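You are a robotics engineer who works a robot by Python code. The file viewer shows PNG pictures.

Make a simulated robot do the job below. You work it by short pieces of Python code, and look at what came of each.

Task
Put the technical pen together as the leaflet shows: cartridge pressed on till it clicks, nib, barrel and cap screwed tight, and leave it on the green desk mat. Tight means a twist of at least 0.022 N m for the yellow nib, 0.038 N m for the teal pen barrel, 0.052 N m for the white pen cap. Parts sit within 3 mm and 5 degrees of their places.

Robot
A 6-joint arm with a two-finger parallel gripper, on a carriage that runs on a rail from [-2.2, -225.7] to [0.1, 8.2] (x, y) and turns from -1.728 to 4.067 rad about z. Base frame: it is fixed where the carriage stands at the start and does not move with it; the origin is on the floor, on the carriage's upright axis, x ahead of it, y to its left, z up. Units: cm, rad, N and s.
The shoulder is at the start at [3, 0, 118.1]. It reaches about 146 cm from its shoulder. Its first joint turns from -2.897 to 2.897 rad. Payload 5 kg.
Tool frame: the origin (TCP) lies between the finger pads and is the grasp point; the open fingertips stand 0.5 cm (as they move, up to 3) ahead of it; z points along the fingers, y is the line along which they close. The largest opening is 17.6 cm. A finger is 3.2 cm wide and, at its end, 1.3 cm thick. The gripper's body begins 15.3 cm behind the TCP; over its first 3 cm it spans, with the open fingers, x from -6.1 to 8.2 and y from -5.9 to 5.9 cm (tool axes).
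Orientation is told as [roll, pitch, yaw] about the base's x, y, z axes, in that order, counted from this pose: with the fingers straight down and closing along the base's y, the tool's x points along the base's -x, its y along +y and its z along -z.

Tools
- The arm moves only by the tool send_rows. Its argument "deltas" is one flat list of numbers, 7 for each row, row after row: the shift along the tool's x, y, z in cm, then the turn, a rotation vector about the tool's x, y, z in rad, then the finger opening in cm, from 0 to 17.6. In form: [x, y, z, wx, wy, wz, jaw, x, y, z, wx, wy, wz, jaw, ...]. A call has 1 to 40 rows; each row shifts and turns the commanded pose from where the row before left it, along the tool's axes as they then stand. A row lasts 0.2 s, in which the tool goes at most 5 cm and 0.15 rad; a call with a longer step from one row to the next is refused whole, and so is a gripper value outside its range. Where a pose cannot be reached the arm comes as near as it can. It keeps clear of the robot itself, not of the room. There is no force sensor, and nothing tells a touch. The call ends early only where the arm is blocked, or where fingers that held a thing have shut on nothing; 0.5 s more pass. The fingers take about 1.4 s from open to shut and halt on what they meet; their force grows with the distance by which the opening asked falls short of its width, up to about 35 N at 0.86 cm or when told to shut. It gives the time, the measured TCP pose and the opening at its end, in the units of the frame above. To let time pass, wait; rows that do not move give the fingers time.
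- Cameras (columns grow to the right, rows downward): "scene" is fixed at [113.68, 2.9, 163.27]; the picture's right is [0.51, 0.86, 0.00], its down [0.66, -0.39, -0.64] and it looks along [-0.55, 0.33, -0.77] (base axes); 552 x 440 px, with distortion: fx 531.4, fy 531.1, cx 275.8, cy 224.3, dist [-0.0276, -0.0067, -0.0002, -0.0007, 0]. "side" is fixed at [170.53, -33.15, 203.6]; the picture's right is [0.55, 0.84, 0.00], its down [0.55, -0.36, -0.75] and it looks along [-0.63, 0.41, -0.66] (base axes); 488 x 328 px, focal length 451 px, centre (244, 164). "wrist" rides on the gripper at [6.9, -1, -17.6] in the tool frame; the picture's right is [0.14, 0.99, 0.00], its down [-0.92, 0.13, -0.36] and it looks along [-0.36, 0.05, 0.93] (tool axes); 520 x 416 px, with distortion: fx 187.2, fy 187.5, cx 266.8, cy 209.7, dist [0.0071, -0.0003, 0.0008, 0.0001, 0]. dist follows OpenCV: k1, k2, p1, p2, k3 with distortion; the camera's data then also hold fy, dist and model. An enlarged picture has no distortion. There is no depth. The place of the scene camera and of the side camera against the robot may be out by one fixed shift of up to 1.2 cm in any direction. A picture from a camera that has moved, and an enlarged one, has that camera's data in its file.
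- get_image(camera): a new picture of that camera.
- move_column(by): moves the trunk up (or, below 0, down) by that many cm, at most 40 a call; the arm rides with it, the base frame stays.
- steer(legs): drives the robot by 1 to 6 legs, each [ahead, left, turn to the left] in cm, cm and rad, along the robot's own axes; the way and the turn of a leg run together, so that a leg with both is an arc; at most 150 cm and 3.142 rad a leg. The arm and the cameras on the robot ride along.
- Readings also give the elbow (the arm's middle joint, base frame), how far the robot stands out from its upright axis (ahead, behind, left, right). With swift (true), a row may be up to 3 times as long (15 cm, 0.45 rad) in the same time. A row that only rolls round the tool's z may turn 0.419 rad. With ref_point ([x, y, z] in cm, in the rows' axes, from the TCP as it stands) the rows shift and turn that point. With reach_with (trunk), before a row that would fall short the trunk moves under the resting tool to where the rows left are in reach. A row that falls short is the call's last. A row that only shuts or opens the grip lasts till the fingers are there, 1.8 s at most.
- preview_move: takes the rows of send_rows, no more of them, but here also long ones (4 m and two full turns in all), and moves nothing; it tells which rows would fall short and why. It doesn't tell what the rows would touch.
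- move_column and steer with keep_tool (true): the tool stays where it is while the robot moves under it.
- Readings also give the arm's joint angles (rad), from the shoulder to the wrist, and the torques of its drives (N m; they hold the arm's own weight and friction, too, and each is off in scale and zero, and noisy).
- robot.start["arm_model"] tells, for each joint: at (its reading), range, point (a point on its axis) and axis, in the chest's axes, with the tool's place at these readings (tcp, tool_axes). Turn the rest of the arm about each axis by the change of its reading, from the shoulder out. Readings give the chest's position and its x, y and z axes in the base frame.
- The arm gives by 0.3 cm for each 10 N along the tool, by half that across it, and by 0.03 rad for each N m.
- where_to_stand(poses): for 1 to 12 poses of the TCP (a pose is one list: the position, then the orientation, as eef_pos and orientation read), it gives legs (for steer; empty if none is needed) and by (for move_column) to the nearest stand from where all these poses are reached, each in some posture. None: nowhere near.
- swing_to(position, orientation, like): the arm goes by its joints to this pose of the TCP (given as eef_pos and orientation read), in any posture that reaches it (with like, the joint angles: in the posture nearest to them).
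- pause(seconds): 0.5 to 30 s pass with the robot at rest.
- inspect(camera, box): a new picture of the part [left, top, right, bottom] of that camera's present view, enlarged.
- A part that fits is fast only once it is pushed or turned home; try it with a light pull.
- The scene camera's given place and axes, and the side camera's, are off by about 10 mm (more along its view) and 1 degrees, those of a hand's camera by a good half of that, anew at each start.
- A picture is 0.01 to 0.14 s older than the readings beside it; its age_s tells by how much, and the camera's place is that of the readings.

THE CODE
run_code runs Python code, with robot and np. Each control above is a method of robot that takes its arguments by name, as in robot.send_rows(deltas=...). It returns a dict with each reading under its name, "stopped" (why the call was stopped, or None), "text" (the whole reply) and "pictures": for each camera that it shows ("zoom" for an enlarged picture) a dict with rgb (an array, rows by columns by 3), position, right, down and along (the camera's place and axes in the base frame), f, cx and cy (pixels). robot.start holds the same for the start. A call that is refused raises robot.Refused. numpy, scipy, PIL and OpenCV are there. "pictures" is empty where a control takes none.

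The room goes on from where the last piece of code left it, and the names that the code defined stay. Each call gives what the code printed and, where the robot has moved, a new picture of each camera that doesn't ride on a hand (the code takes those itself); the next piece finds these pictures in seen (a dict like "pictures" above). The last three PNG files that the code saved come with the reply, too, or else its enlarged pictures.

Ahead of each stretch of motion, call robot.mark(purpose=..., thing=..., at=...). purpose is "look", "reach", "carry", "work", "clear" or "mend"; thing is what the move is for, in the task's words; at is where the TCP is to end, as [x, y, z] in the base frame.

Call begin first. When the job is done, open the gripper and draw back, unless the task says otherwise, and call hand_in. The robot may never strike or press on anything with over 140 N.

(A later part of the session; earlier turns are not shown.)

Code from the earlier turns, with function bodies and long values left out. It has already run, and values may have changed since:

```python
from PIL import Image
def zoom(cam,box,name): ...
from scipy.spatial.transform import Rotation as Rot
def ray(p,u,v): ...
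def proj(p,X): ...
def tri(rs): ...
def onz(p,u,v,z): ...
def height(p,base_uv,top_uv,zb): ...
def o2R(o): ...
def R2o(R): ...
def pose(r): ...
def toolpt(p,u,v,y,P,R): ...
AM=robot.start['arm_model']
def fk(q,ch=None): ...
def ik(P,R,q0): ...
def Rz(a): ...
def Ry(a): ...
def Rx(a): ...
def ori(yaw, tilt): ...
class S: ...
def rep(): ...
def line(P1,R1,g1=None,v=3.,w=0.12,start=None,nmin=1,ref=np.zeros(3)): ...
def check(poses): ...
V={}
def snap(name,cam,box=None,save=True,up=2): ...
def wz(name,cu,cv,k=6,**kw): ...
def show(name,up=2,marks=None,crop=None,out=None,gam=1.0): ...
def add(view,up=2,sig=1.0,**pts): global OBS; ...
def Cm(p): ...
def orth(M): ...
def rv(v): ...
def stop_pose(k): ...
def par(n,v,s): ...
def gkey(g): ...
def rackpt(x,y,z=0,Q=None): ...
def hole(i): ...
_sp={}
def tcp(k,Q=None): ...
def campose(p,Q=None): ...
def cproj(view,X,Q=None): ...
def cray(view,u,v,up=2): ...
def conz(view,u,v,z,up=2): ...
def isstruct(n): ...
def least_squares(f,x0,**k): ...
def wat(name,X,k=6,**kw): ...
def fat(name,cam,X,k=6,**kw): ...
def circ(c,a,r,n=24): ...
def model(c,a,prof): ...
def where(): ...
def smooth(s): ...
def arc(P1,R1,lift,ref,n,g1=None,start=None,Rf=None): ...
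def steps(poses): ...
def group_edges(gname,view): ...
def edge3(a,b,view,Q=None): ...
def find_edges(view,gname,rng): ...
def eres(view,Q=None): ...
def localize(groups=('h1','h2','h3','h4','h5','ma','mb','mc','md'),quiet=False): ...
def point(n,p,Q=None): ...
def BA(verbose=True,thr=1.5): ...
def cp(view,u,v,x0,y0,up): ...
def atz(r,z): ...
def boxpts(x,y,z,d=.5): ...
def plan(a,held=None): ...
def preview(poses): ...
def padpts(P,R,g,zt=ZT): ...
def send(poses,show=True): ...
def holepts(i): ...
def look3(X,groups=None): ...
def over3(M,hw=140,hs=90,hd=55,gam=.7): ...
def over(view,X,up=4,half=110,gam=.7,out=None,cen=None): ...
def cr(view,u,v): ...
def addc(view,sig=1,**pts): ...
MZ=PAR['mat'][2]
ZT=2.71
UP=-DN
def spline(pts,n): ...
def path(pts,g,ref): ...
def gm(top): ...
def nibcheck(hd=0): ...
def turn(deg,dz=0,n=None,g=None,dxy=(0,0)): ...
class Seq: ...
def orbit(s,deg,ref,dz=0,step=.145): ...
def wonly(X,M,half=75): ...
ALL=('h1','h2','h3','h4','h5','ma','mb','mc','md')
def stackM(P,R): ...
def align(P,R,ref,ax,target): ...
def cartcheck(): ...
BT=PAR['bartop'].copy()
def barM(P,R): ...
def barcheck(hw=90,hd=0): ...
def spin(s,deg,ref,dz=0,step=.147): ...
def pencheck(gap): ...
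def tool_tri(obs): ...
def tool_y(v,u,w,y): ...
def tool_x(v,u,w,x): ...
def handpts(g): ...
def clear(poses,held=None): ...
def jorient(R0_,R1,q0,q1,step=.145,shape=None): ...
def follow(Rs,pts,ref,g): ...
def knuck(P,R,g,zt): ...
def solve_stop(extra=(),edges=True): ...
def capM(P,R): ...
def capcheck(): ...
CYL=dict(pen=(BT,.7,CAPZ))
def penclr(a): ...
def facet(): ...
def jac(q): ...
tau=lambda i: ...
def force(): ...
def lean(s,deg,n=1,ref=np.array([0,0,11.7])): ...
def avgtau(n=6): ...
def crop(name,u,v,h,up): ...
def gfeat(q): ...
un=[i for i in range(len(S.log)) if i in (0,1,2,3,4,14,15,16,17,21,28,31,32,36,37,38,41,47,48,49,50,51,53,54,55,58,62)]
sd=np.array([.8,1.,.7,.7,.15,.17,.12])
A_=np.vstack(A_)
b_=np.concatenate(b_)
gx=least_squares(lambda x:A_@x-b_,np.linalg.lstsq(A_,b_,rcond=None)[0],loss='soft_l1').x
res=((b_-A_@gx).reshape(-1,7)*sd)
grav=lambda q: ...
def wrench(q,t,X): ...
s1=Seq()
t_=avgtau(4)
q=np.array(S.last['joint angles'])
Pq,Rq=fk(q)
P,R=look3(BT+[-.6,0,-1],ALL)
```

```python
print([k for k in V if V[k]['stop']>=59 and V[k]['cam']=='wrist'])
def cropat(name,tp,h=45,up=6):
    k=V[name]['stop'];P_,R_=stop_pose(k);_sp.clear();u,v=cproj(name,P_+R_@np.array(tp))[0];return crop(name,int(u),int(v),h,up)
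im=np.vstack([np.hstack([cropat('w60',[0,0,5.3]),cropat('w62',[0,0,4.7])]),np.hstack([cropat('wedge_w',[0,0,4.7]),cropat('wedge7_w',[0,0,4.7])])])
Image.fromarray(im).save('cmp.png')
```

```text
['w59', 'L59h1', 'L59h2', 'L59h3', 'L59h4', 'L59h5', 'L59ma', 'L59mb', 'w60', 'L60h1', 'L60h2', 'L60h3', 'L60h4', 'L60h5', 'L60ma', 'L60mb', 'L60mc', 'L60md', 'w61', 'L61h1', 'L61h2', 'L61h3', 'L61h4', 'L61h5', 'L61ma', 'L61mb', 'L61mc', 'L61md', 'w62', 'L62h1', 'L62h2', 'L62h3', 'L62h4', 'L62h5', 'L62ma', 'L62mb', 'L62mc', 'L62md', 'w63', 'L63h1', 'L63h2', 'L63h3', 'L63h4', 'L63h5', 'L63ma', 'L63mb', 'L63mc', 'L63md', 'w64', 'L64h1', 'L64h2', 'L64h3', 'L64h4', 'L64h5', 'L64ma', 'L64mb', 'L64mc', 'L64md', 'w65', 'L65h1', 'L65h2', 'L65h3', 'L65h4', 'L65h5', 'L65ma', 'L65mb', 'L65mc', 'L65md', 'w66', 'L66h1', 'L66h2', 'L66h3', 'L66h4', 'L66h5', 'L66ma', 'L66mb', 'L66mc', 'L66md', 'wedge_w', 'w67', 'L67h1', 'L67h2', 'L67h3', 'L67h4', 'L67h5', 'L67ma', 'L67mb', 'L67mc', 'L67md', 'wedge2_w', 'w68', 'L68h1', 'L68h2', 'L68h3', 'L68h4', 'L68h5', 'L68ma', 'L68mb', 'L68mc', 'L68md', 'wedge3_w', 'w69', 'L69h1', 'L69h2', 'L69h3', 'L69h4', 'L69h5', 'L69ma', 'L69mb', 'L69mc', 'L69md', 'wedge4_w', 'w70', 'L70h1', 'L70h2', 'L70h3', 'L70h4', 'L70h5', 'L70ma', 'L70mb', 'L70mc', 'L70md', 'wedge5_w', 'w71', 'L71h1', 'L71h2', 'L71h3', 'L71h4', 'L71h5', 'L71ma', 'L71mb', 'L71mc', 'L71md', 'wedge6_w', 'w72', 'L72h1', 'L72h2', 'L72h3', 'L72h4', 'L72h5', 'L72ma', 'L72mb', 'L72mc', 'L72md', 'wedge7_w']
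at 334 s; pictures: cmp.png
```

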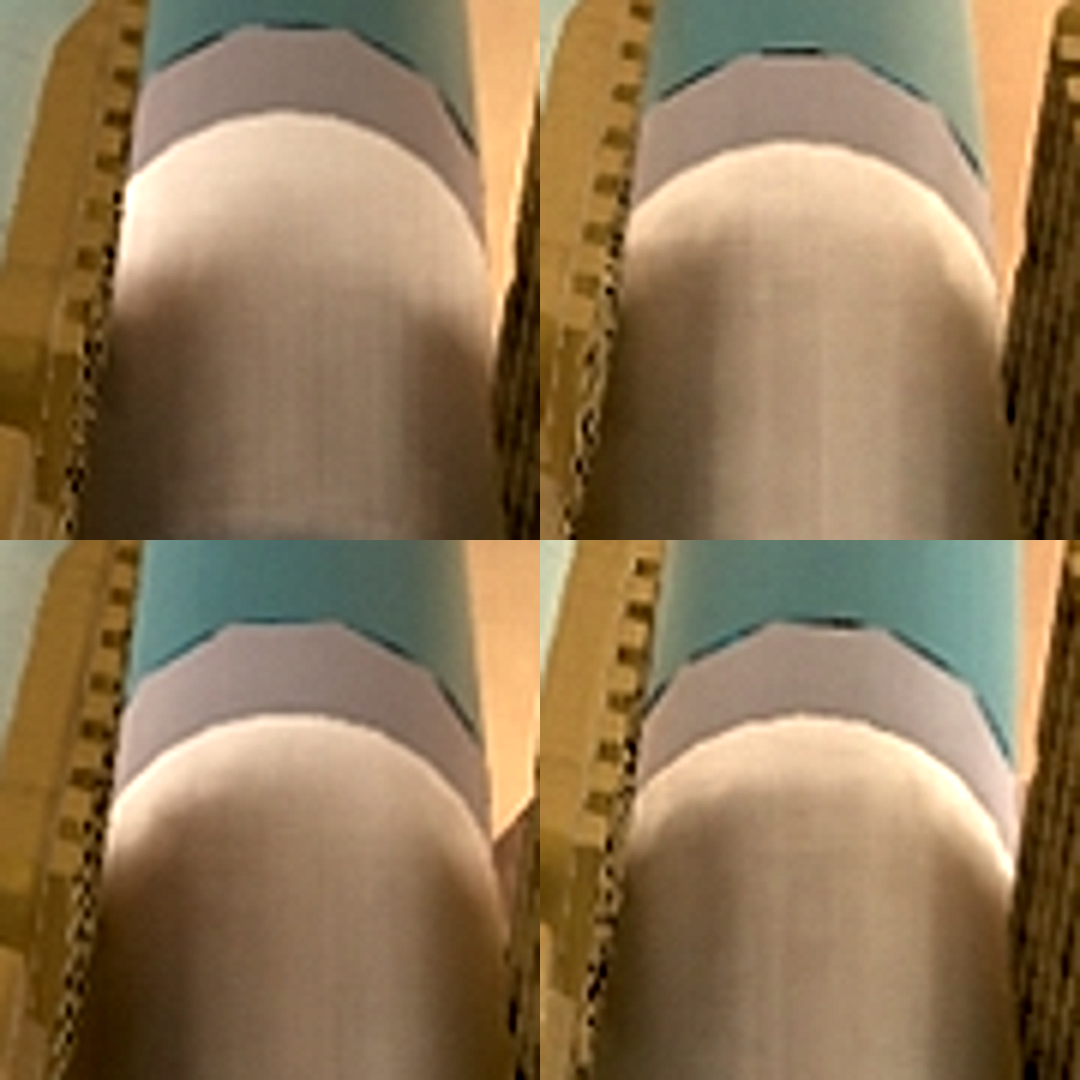

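```python
Rup=ori(-102,0);print('yaw chk',np.degrees(Rot.from_matrix(S.R@Rup.T).as_rotvec()))
a1=line([64.63,46.545,90.27],Rup,0,nmin=5,ref=np.array([0,0,11.2]));a1.append((a1[-1][0],Rup,3.2))
OFFt=np.array([-.17,.08,.2]);GPt=np.array([1.6,0,ZT])-.6*np.array([np.cos(np.radians(65)),0,np.sin(np.radians(65))])
a2=[];n=16
for i in range(1,n+1):
    s_=i/n;e=.35*s_+.65*smooth(s_);R_=ori(-102+47*min(1,1-(1-e)**2),65*e)
    X=(np.array([64.63,46.545,90.27])-[0,0,GPt[2]])*(1-e)+(np.array([64.47,46.63,86.7])-OFFt)*e
    a2.append((X-R_@np.array([GPt[0]*e,0,GPt[2]]),R_,3.2))
plan(a1+a2);print(penclr(a2),CYL)
Q=[np.array(S.last['joint angles'])]
for P_,R_,g_ in a1+a2: Q.append(ik(P_,R_,Q[-1]))
print(np.abs(np.diff(Q,axis=0)).max(0))
```

```text
yaw chk [  0. -11.  -0.]
max step 0.49 0.124
n 22 qmin [-0.707  0.731 -0.     1.622 -0.287  0.358  0.379] qmax [-0.242  1.127  0.     1.949  1.069  1.302  2.752] end [-0.242  1.127 -0.     1.622  1.069  1.302  0.379]
clear {'pen': 0.0, 'rack': 3.9, 'table': 5.5, 'leaf': 13.43}
[0.78, 0.79, 0.8, 0.81, 0.82, 0.83, 0.84, 0.85, 0.86, 0.87, 0.88, 0.88, 0.88, 0.88, 0.88, 0.88] {'pen': (array([64.529, 46.675, 85.706]), 0.7, np.float64(91.62004679053364))}
[0.044 0.044 0.    0.042 0.208 0.107 0.321]
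at 334 s; pictures: none, as the robot has not moved
```

```python
robot.mark(purpose='carry',thing='technical pen',at=[float(x) for x in a1[-1][0]])
r=send(a1)
if not r['stopped']:
    robot.mark(purpose='reach',thing='technical pen',at=[float(x) for x in a2[-1][0]])
    send(a2)
P,R=look3(BT+[0,0,0.5],ALL);print('grasp pt',P+R@GPt)
k=len(S.log);AXB=np.array([64.47,46.63,85.71])
M=model(AXB,UP,[(-6.1,.7),(0,.7),(1.2,.69),(5.6,.7)]);over3(M,hw=200,hs=200,hd=150)
```

```text
t 335.8 pos [64.26 46.55 90.35] err [-0.37   0.005  0.08 ] roterr [0.004 0.004 0.003] grip 3.19 
 q [-0.646, 0.773, 0.0, 1.82, 0.012, 0.55, 2.414] tau [2.38, -62.75, -1.83, -13.12, -0.03, -0.26, 0.1] chest [-0.03, 0.09, 118.2]
t 339.5 pos [65.78 44.42 86.34] err [-0.312 -0.056  0.145] roterr [-0.001  0.     0.006] grip 3.19 
 q [-0.243, 1.124, 0.0, 1.623, 1.065, 1.304, 0.38] tau [1.68, -70.67, -1.23, -9.51, 1.31, 2.72, 0.3] chest [-0.05, 0.08, 118.2]
loc {'h1': (36, 0.01), 'h2': (36, 0.25), 'h3': (36, 0.01), 'h5': (9, 0.28), 'mb': (18, 0.14)} corr [-0.0815, -0.043, 0.1361, -0.0023, -0.0001, -0.0] sd [0.013 0.027 0.025]
tcp [65.984 44.514 86.399] vs cmd [-0.109  0.038  0.203] [-0.002 -0.001  0.005]
grasp pt [64.521 46.581 86.699]
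at 339 s; pictures: scene, side, w74.png, s74.png, d74.png
```

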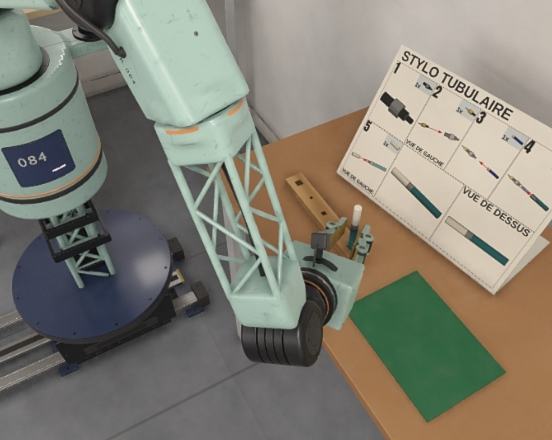

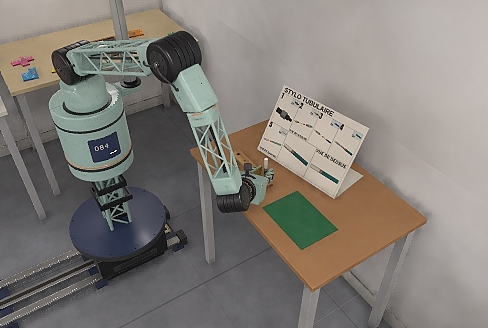

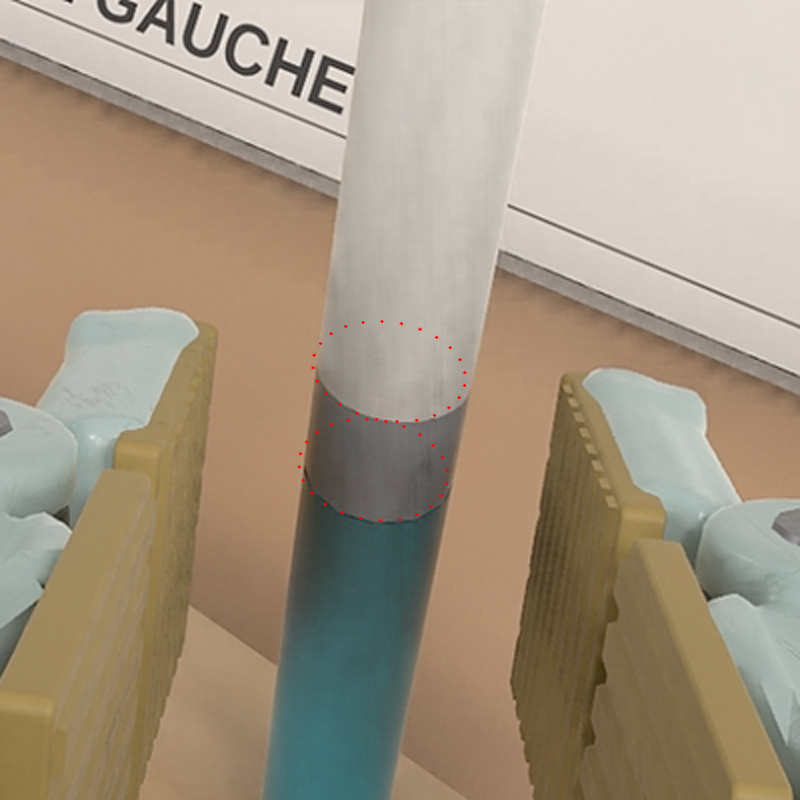

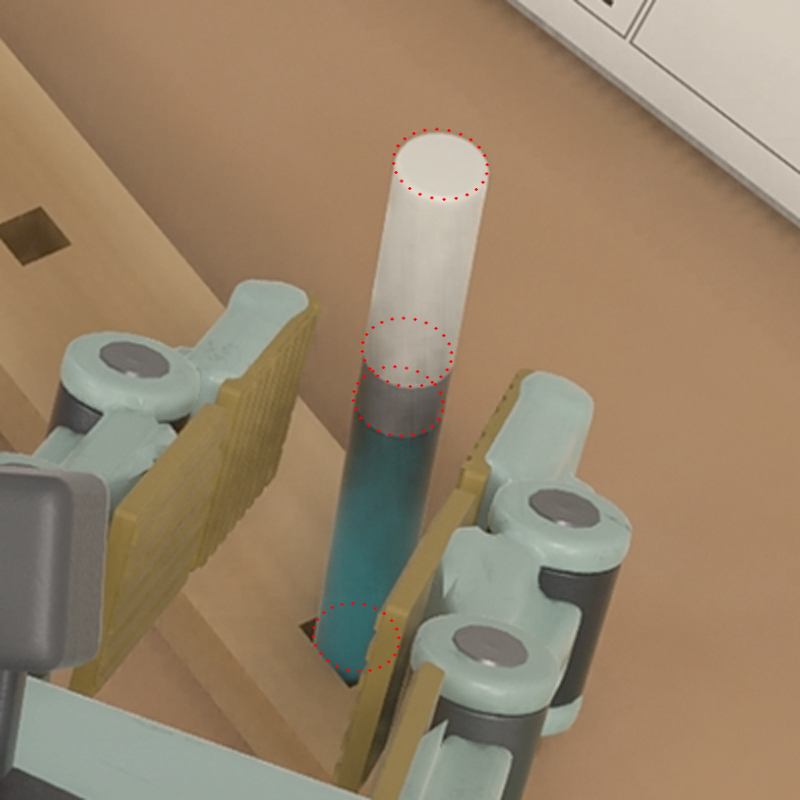

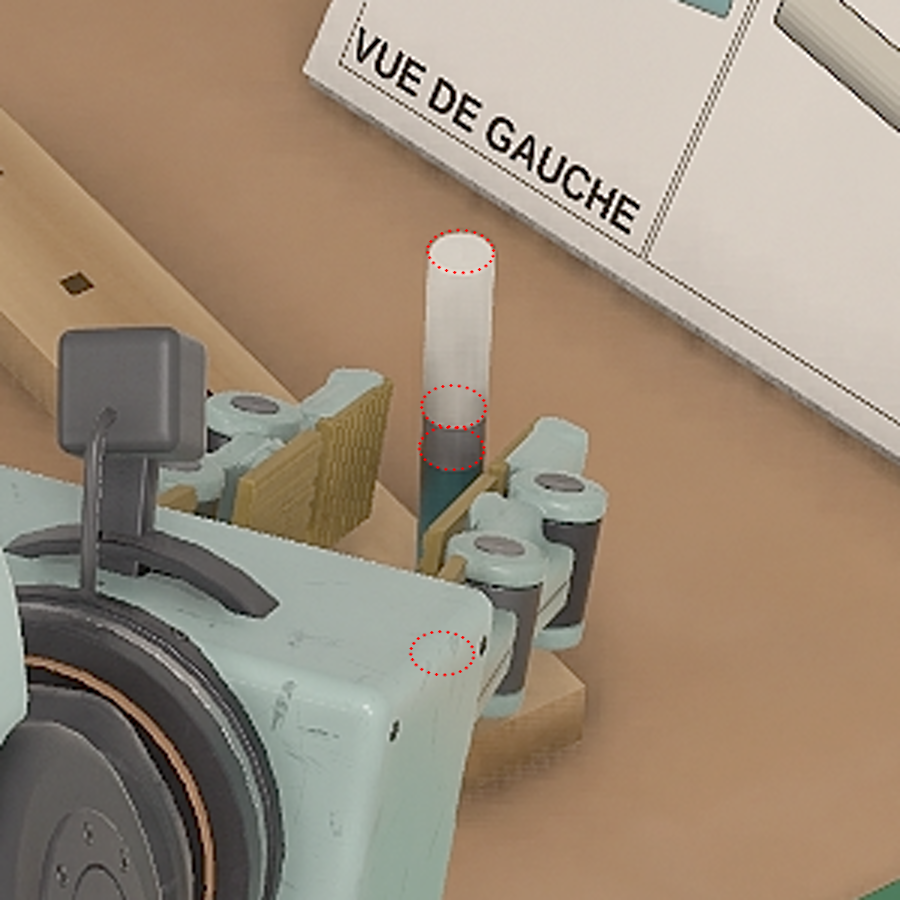

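```python
uu=np.array([-.574,.819,0])
s1=Seq();s1.g=2.2;s1.move(uu*.14).grip(.7).move([0,0,.6]).move([0,0,1.8],2)
robot.mark(purpose='reach',thing='technical pen',at=[float(x) for x in s1.a[1][0]])
send(s1.a[:2])
robot.mark(purpose='carry',thing='technical pen',at=[float(x) for x in s1.P])
send(s1.a[2:])
P,R=look3(BT+[0,0,2.9],ALL);print('grasp pt',P+R@GPt)
M=model(AXB+[0,0,2.4],UP,[(-7.3,.7),(0,.7),(1.2,.69),(5.55,.7)]);over3(M,hw=200,hs=200,hd=150)
```

```text
t 340.1 pos [65.86 44.71 86.24] err [-0.152  0.12   0.045] roterr [-0.001  0.001  0.004] grip 1.39 
 q [-0.244, 1.124, 0.0, 1.625, 1.068, 1.302, 0.38] tau [1.05, -71.23, -0.99, -8.82, 1.07, 2.79, 0.18] chest [-0.03, 0.09, 118.2]
t 341.2 pos [65.6  44.82 88.73] err [-0.412  0.23   0.135] roterr [-0.001  0.003  0.002] grip 1.39 
 q [-0.246, 1.091, 0.0, 1.641, 1.065, 1.311, 0.398] tau [2.42, -70.82, -0.87, -10.47, 1.12, 2.84, -0.08] chest [-0.03, 0.09, 118.2]
loc {'h1': (36, 0.02), 'h2': (36, 0.26), 'h3': (36, 0.01), 'h5': (26, 0.0), 'mb': (18, 0.13)} corr [-0.0953, 0.0052, -0.1241, -0.0008, -0.0016, -0.0012] sd [0.01  0.021 0.024]
tcp [65.856 44.706 88.754] vs cmd [-0.157  0.116  0.159] [-0.002  0.002  0.003]
grasp pt [64.398 46.777 89.057]
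at 341 s; pictures: scene, side, w76.png, s76.png, d76.png
```

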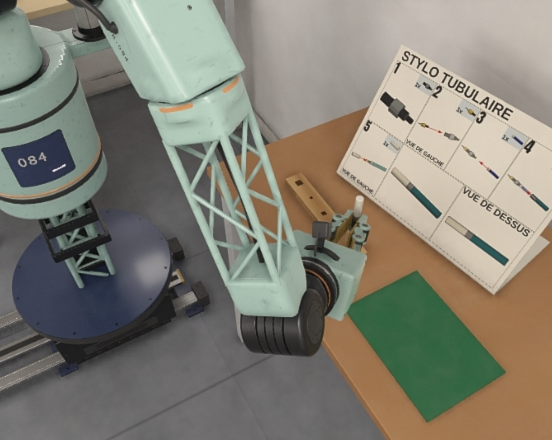

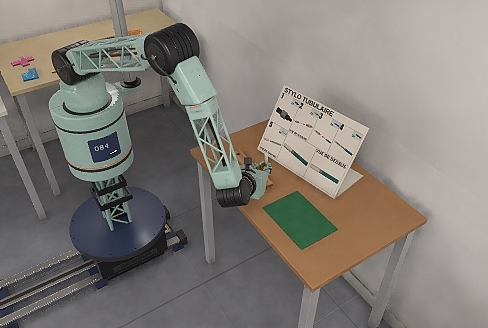

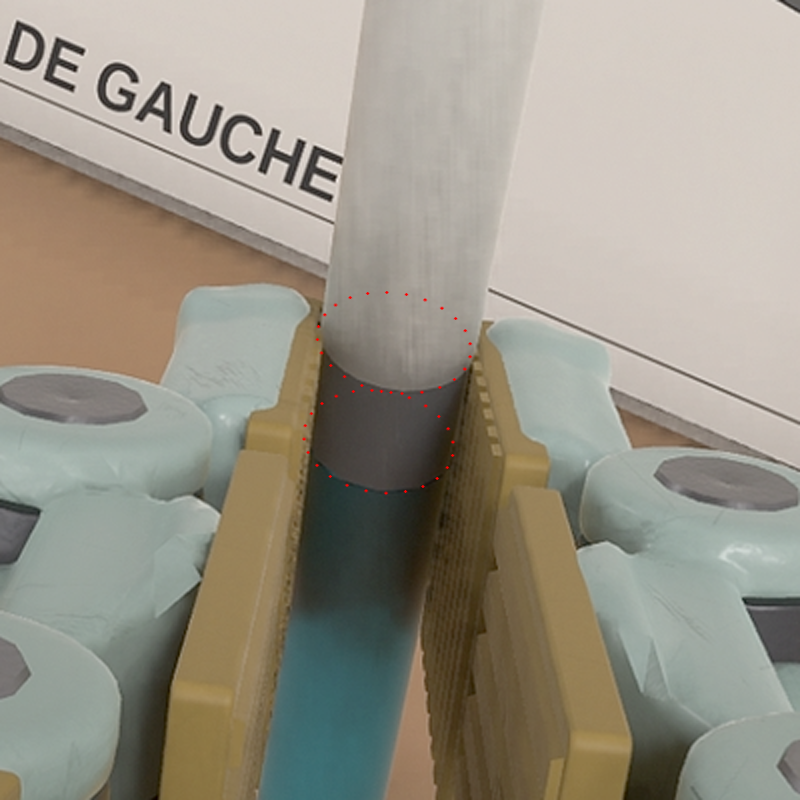

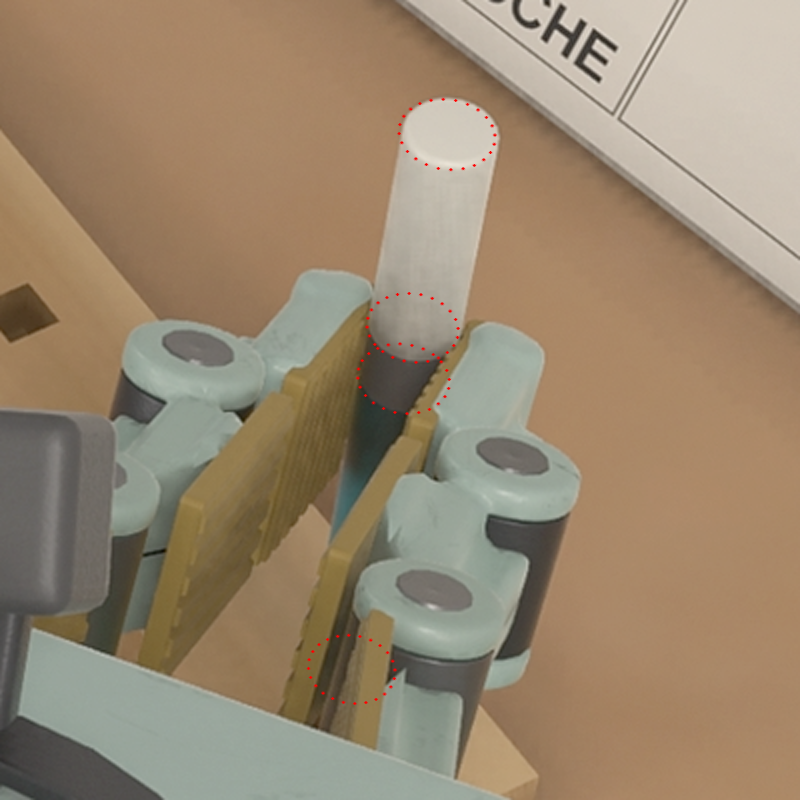

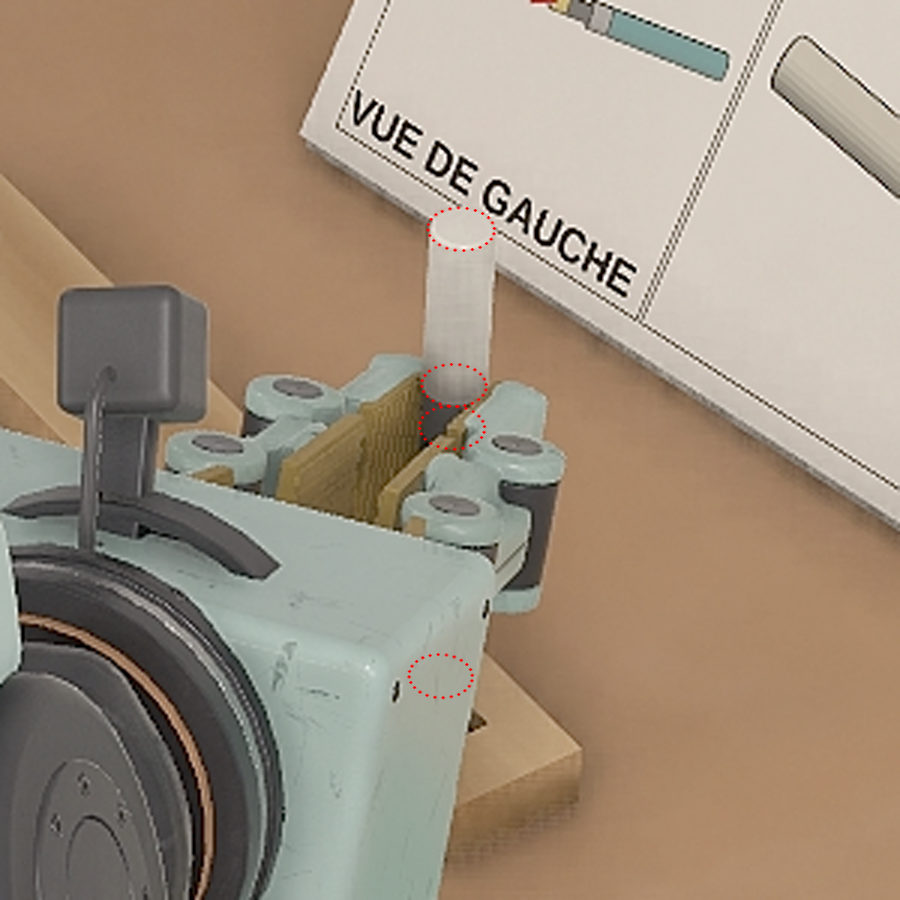

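```python
PT=R.T@(AXB+[0,.02,2.4]-P);PA=R.T@UP;print(PT,PA)
held=np.concatenate([PT+s_*PA+.7*np.array([np.cos(t)*np.array([0,1,0])+np.sin(t)*np.cross(PA,[0,1,0]) for t in np.linspace(0,6.28,12)]) for s_ in np.linspace(-7.3,5.6,14)])
Rm=ori(-35,-25);cen=PT-.85*PA
Pm=np.array([85.0,46.46,MZ+.7+.9])-Rm@cen-np.array([-.15,.05,.15])
a=arc(Pm,Rm,(1.5,6),cen,22)
plan(a,held)
zl=[(P_+held@R_.T)[:,2].min() for P_,R_,g_ in a];print(np.round(zl,1))
assert min(zl)>MZ+.5 and min(zl[:12])>80.3
robot.mark(purpose='carry',thing='technical pen',at=[float(x) for x in Pm])
send(a)
P,R=look3(S.P+S.R@PT,ALL);print('pen collar',P+R@PT,'axis',R@PA,'corner above mat',(P+R@[1.6,0,ZT])[2]-MZ)
M=model(P+R@PT,R@PA,[(-7.3,.7),(0,.7),(1.2,.69),(5.55,.7)]);over3(M,hw=200,hs=215,hd=150)
```

```text
[ 0.426 -0.011  2.435] [ 0.906 -0.003 -0.423]
max step 1.56 0.136
n 22 qmin [-0.674  0.904 -0.     1.499 -0.759  0.601  0.398] qmax [-0.244  1.091  0.     1.637  1.064  1.309  1.911] end [-0.674  1.025  0.     1.499 -0.759  0.63   1.911]
clear {'pen': 0.0, 'rack': 1.16, 'table': 0.93, 'leaf': 10.9}
[80.8 80.9 80.9 81.  81.  81.  81.  81.  81.  81.1 81.2 81.3 81.4 81.4
 81.4 81.3 81.1 80.8 80.4 79.9 79.5 79. ]
t 346.2 pos [83.54 47.24 82.12] err [-0.392 -0.033  0.019] roterr [-0.     0.003  0.002] grip 1.39 
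 q [-0.675, 1.021, 0.0, 1.504, -0.757, 0.627, 1.909] tau [1.85, -74.34, -2.74, -14.4, -1.1, 0.48, 0.11] chest [-0.02, 0.1, 118.2]
loc {'ma': (20, 0.02), 'mb': (17, 0.01), 'mc': (20, 0.02), 'md': (15, 0.0)} corr [-0.0971, 0.1748, 0.003, 0.0006, 0.0001, 0.0002] sd [0.006 0.01  0.016]
tcp [83.746 47.419 82.29 ] vs cmd [-0.185  0.147  0.188] [0.002 0.001 0.005]
pen collar [84.265 47.05  79.901] axis [-0.824  0.567  0.003] corner above mat 0.8949451729600071
at 346 s; pictures: scene, side, w77.png, s77.png, d77.png
```

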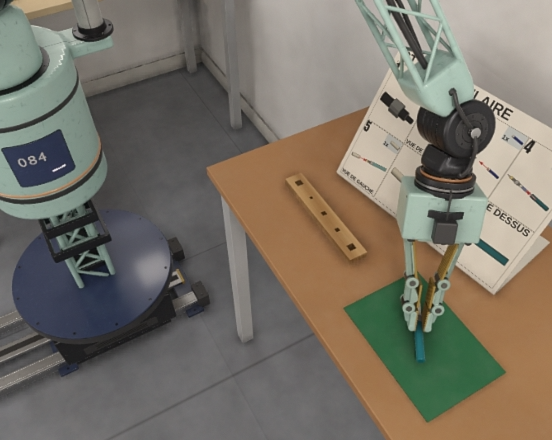

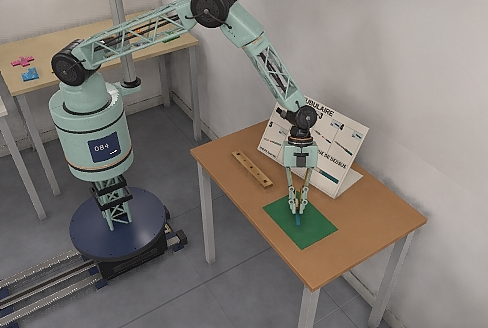

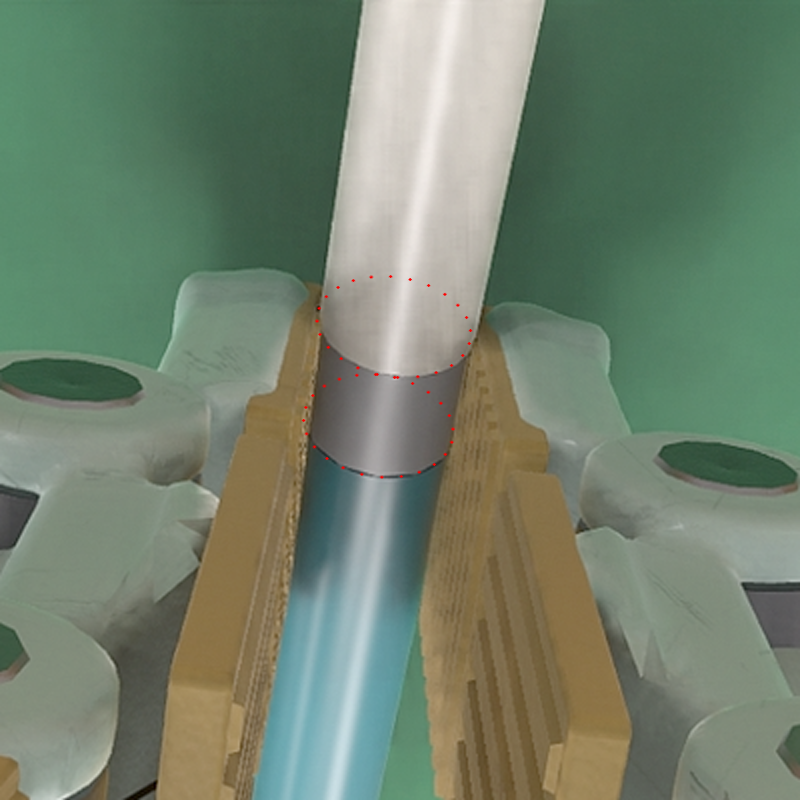

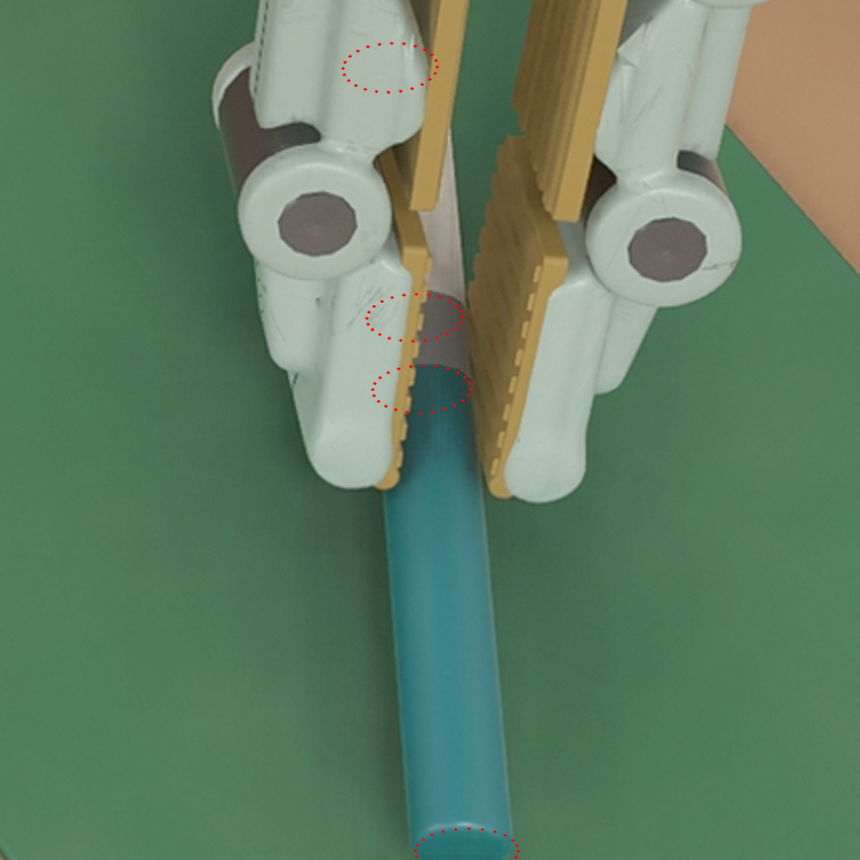

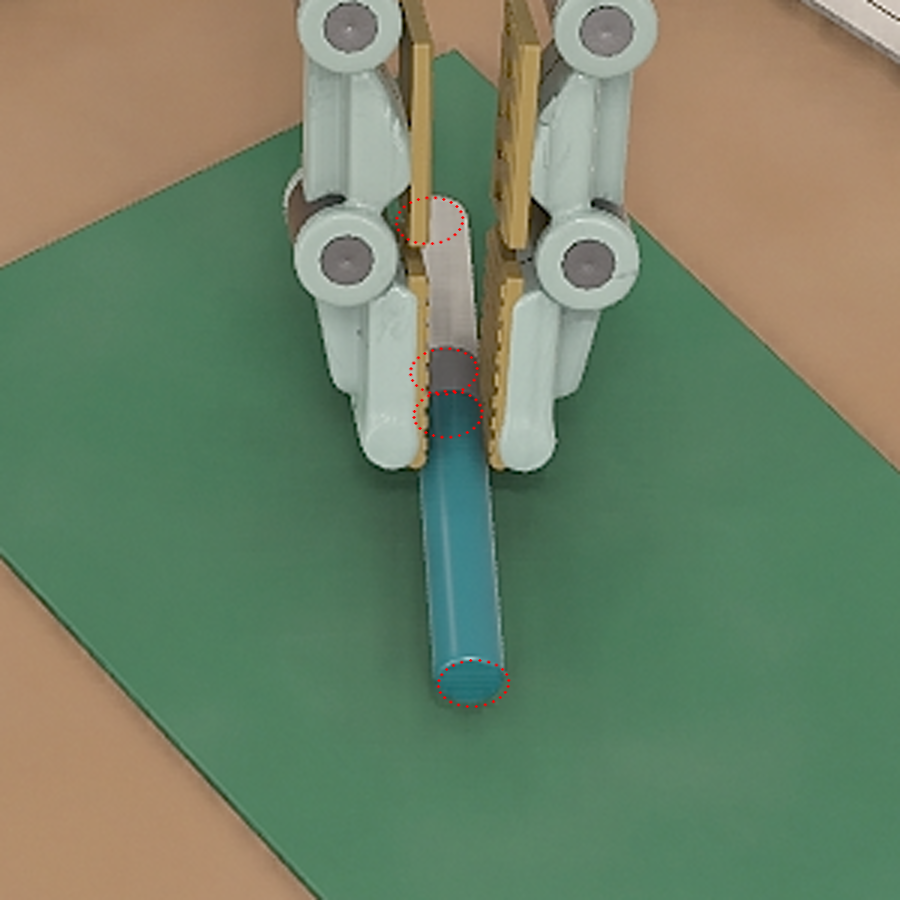

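```python
s1=Seq().move([0,0,-.55]).move([0,0,-.29]).grip(2.1)
robot.mark(purpose='carry',thing='technical pen',at=[float(x) for x in s1.P])
send(s1.a[:2])
robot.mark(purpose='clear',thing='technical pen',at=[float(x) for x in s1.P])
send(s1.a[2:])
P,R=look3(S.P+S.R@PT,ALL);print('pen collar',P+R@PT,'corner above mat',(P+R@[1.6,0,ZT])[2]-MZ)
C_=P+R@PT;C_[2]=MZ+.68;PAW=R@PA
M=model(C_,PAW,[(-7.3,.7),(0,.7),(1.2,.69),(5.55,.7)]);over3(M,hw=200,hs=215,hd=150)
```

```text
t 346.8 pos [83.7  47.25 81.53] err [-0.232 -0.023  0.269] roterr [0.002 0.001 0.002] grip 1.39 
 q [-0.674, 1.03, 0.0, 1.503, -0.766, 0.621, 1.92] tau [0.29, -71.26, -1.16, -15.23, -0.21, -0.2, -0.38] chest [-0.05, 0.08, 118.2]
t 352.0 pos [83.67 47.3  81.55] err [-0.262  0.027  0.289] roterr [0.001 0.002 0.002] grip 2.08 
 q [-0.675, 1.03, 0.0, 1.503, -0.766, 0.623, 1.918] tau [2.25, -67.42, -1.71, -13.02, -0.36, 0.14, 0.12] chest [-0.05, 0.08, 118.2]
loc {'ma': (20, 0.11), 'mb': (16, 0.1), 'mc': (20, 0.13), 'md': (18, 0.06)} corr [-0.1106, 0.0854, 0.0717, 0.0009, 0.0002, 0.0011] sd [0.006 0.009 0.016]
tcp [83.772 47.41  81.62 ] vs cmd [-0.16   0.137  0.358] [0.    0.    0.003]
pen collar [84.293 47.035 79.232] corner above mat 0.22414335747288305
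at 352 s; pictures: scene, side, w79.png, s79.png, d79.png
```

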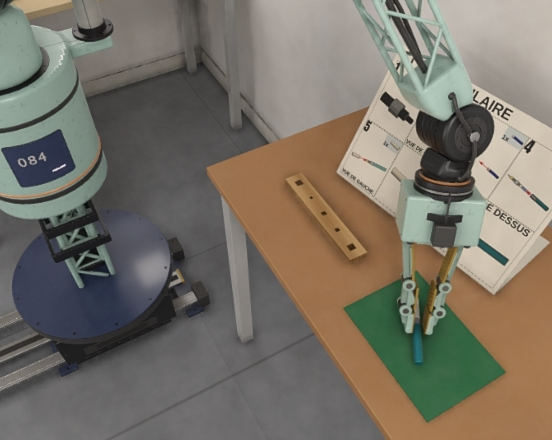

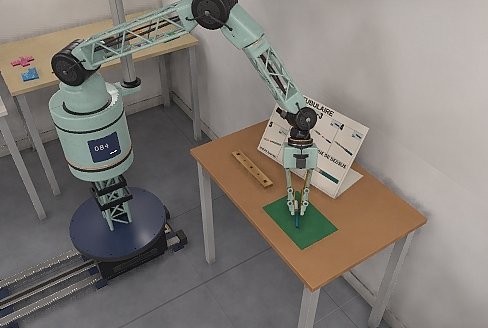

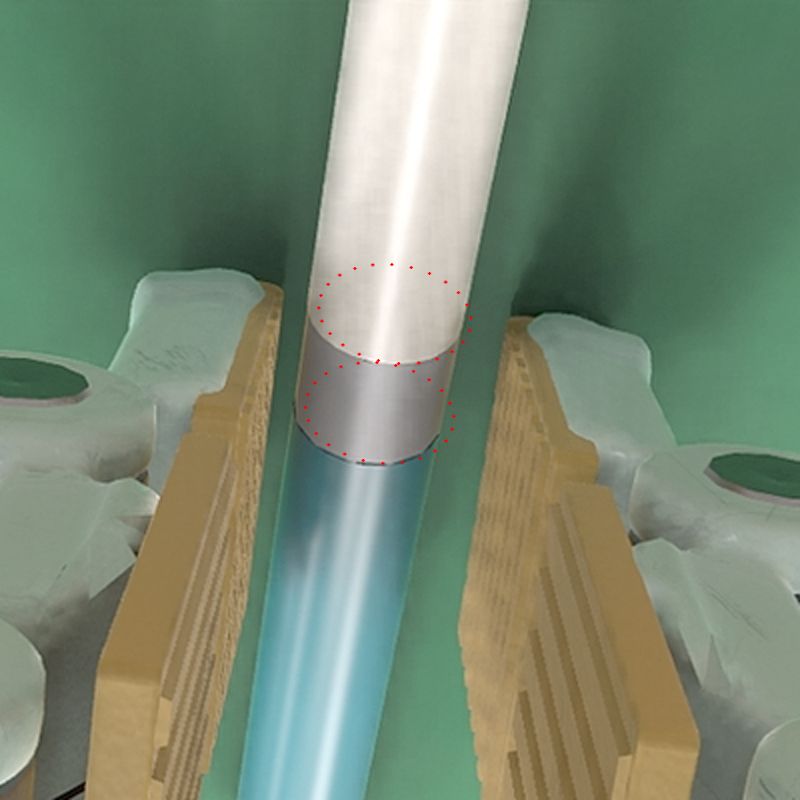

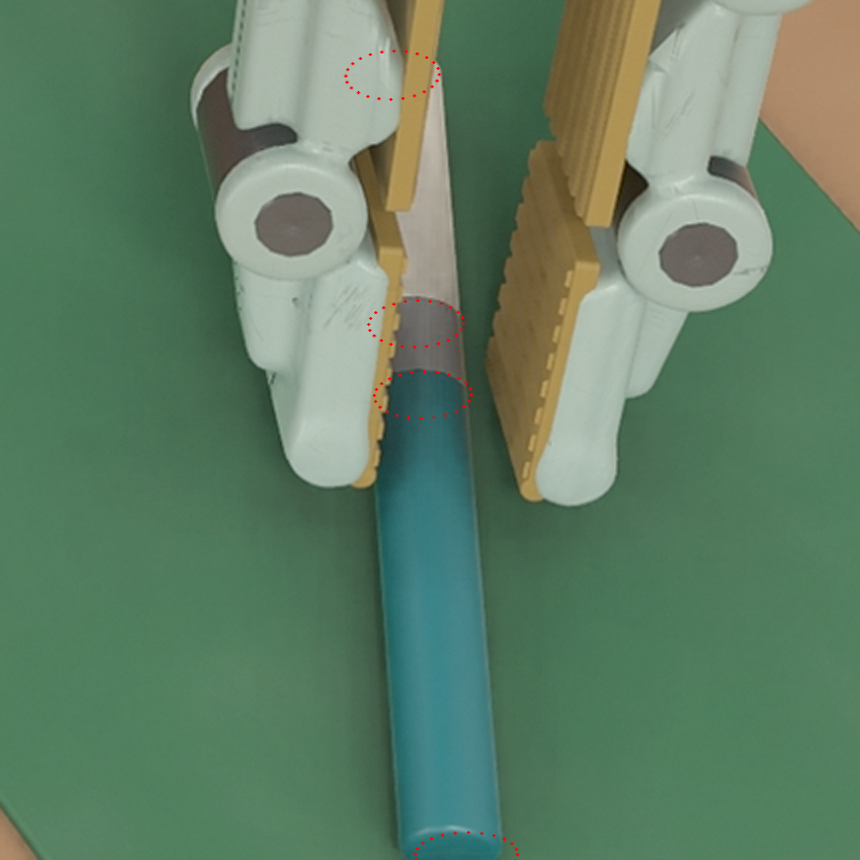

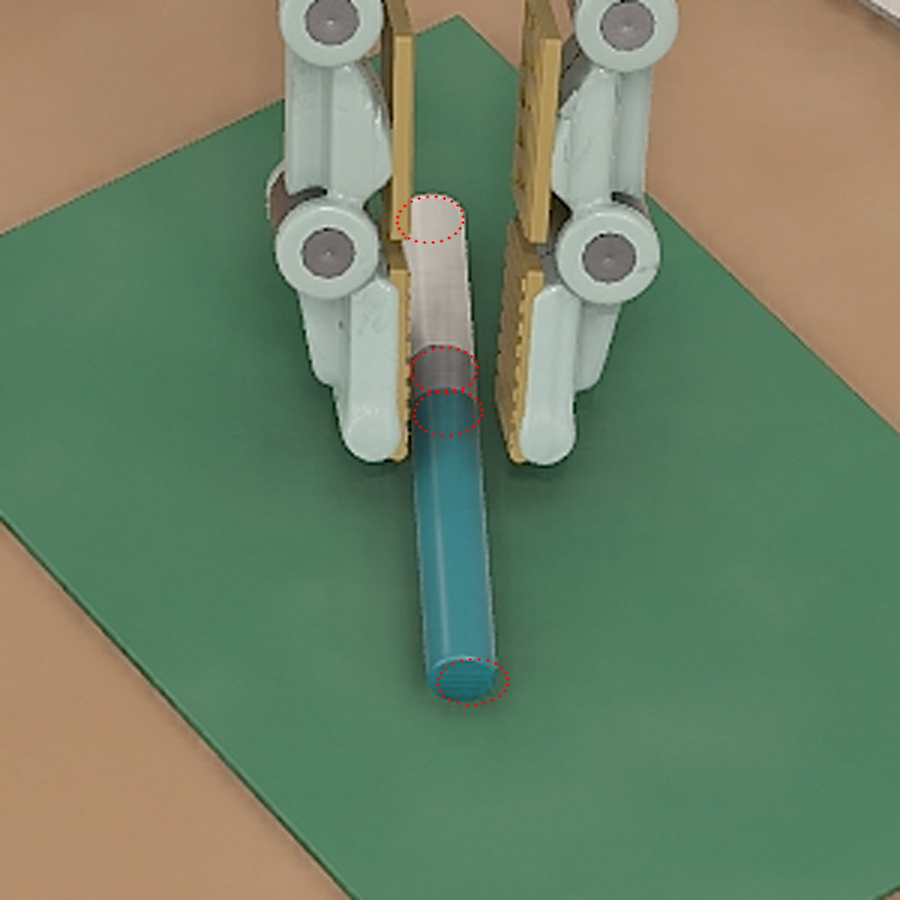

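```python
s1=Seq().move([0,0,.7]).move([0,0,1.3]);s1.g=7.
s1.move([-.4,.1,2.2]).move([-1,.2,3]).move([-1.4,.2,3.2]).move([-1.4,.2,3]).move([-1,.1,2]).move([-.4,0,.8])
plan(s1.a)
robot.mark(purpose='clear',thing='technical pen',at=[float(x) for x in s1.P])
send(s1.a)
X=C_-.85*PAW
fat('end_s','scene',X,k=4);wat('end_w',X,k=4);fat('end_d','side',X,k=5);
```

```text
max step 3.5 0
n 8 qmin [-0.722  0.811 -0.     1.499 -0.76   0.629  1.83 ] qmax [-0.674  1.027  0.     1.599 -0.658  0.737  1.913] end [-0.722  0.811 -0.     1.599 -0.658  0.737  1.83 ]
clear {'pen': 7.56, 'rack': 12.61, 'table': 0.61, 'leaf': 10.83}
t 354.1 pos [78.2  47.86 97.6 ] err [-0.132 -0.213  0.139] roterr [-0.    -0.001  0.002] grip 6.96 
 q [-0.723, 0.806, 0.0, 1.606, -0.661, 0.733, 1.831] tau [2.14, -66.94, -2.13, -15.96, -1.03, 0.28, -0.12] chest [-0.02, 0.09, 118.19]
at 354 s; pictures: scene, side, end_s.png, end_w.png, end_d.png
```

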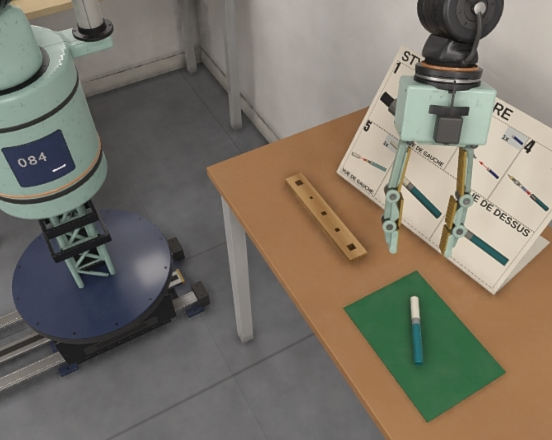

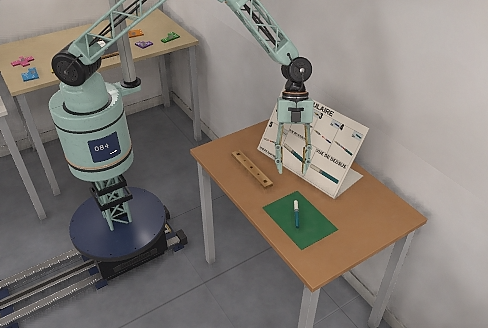

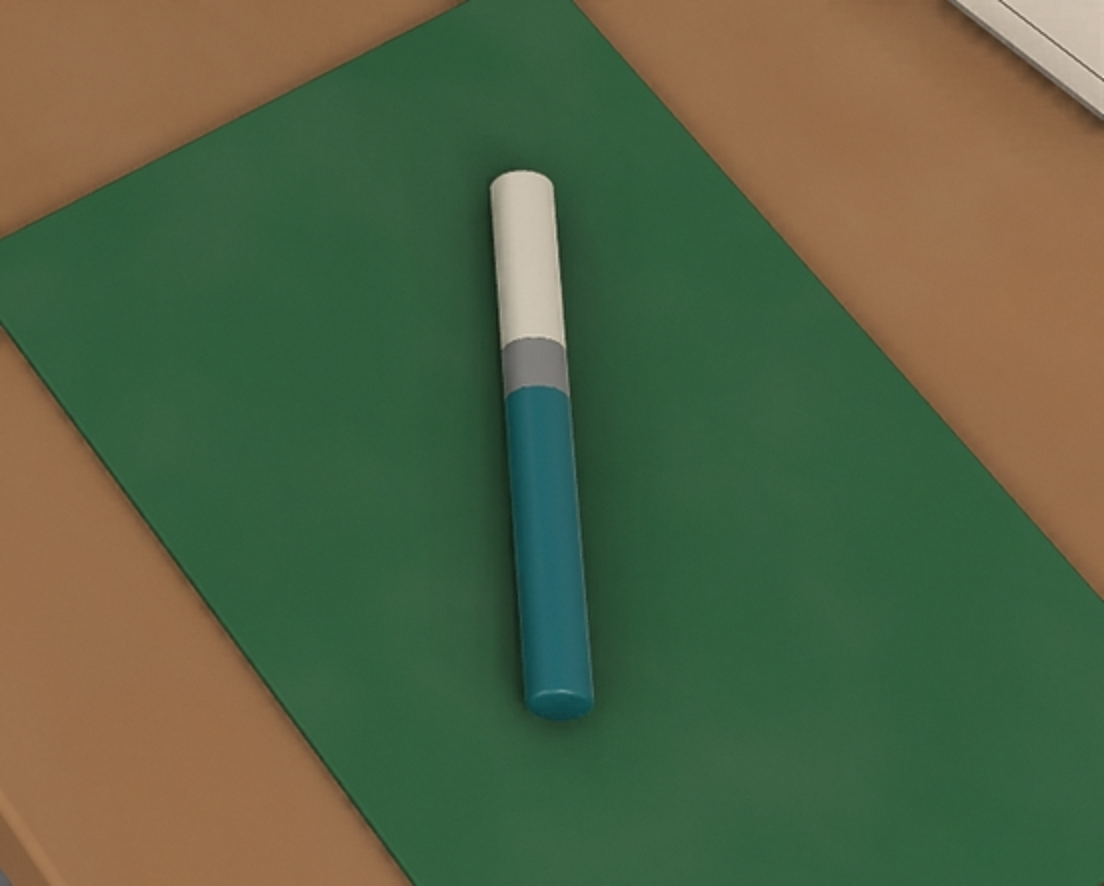

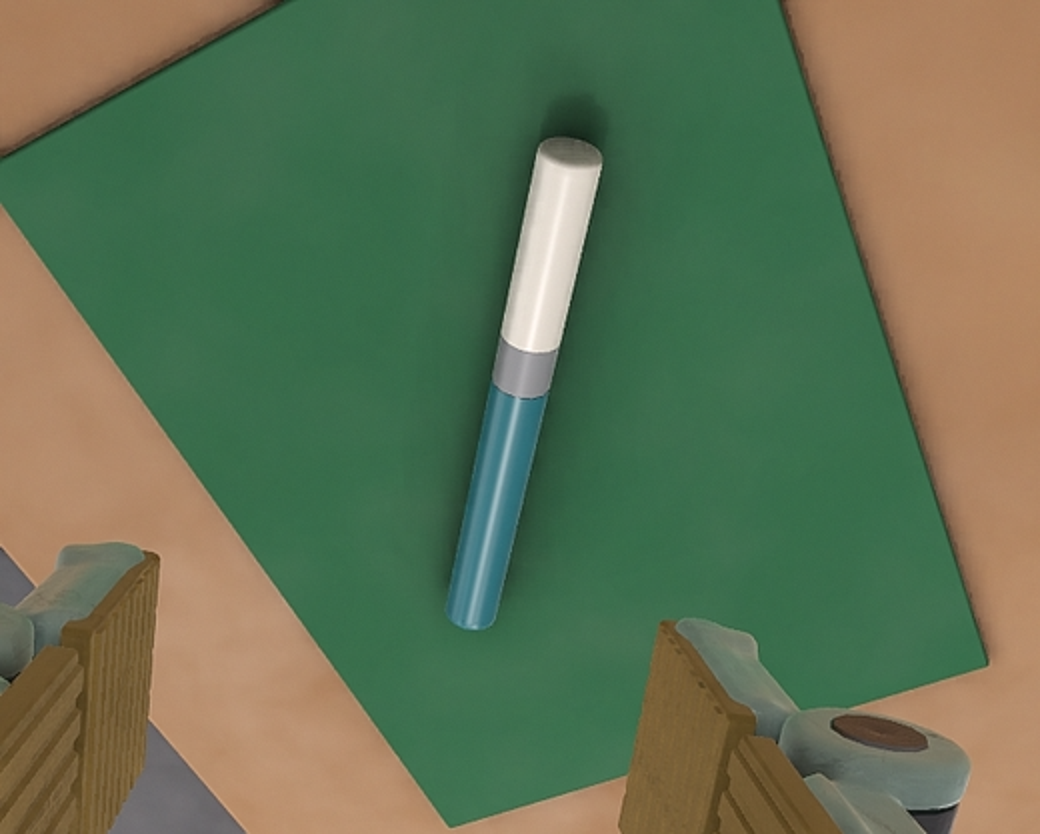

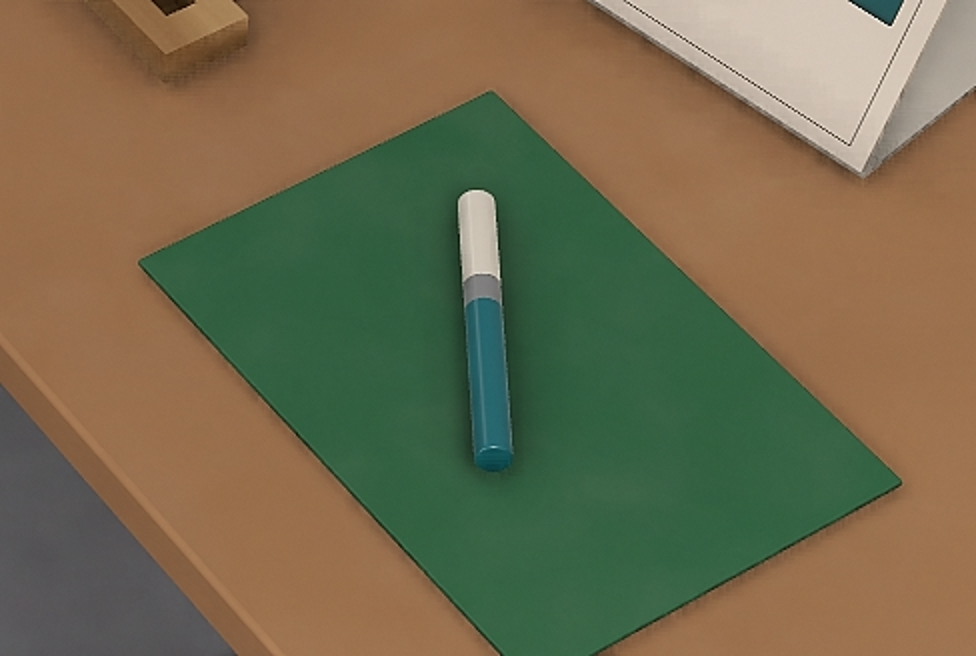

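```python
robot.pause(seconds=2)
fat('end_s2','scene',X,k=4)
def capcen(n):
    a=V[n]['rgb'].astype(float)[70:185,220:310];m=(a[...,2]>130)&(a[...,0]>150);return np.argwhere(m).mean(0)
print(capcen('end_s'),capcen('end_s2'))
```

```text
[58.217 44.304] [58.233 44.329]
at 356 s; pictures: scene, side, end_s2.png
```

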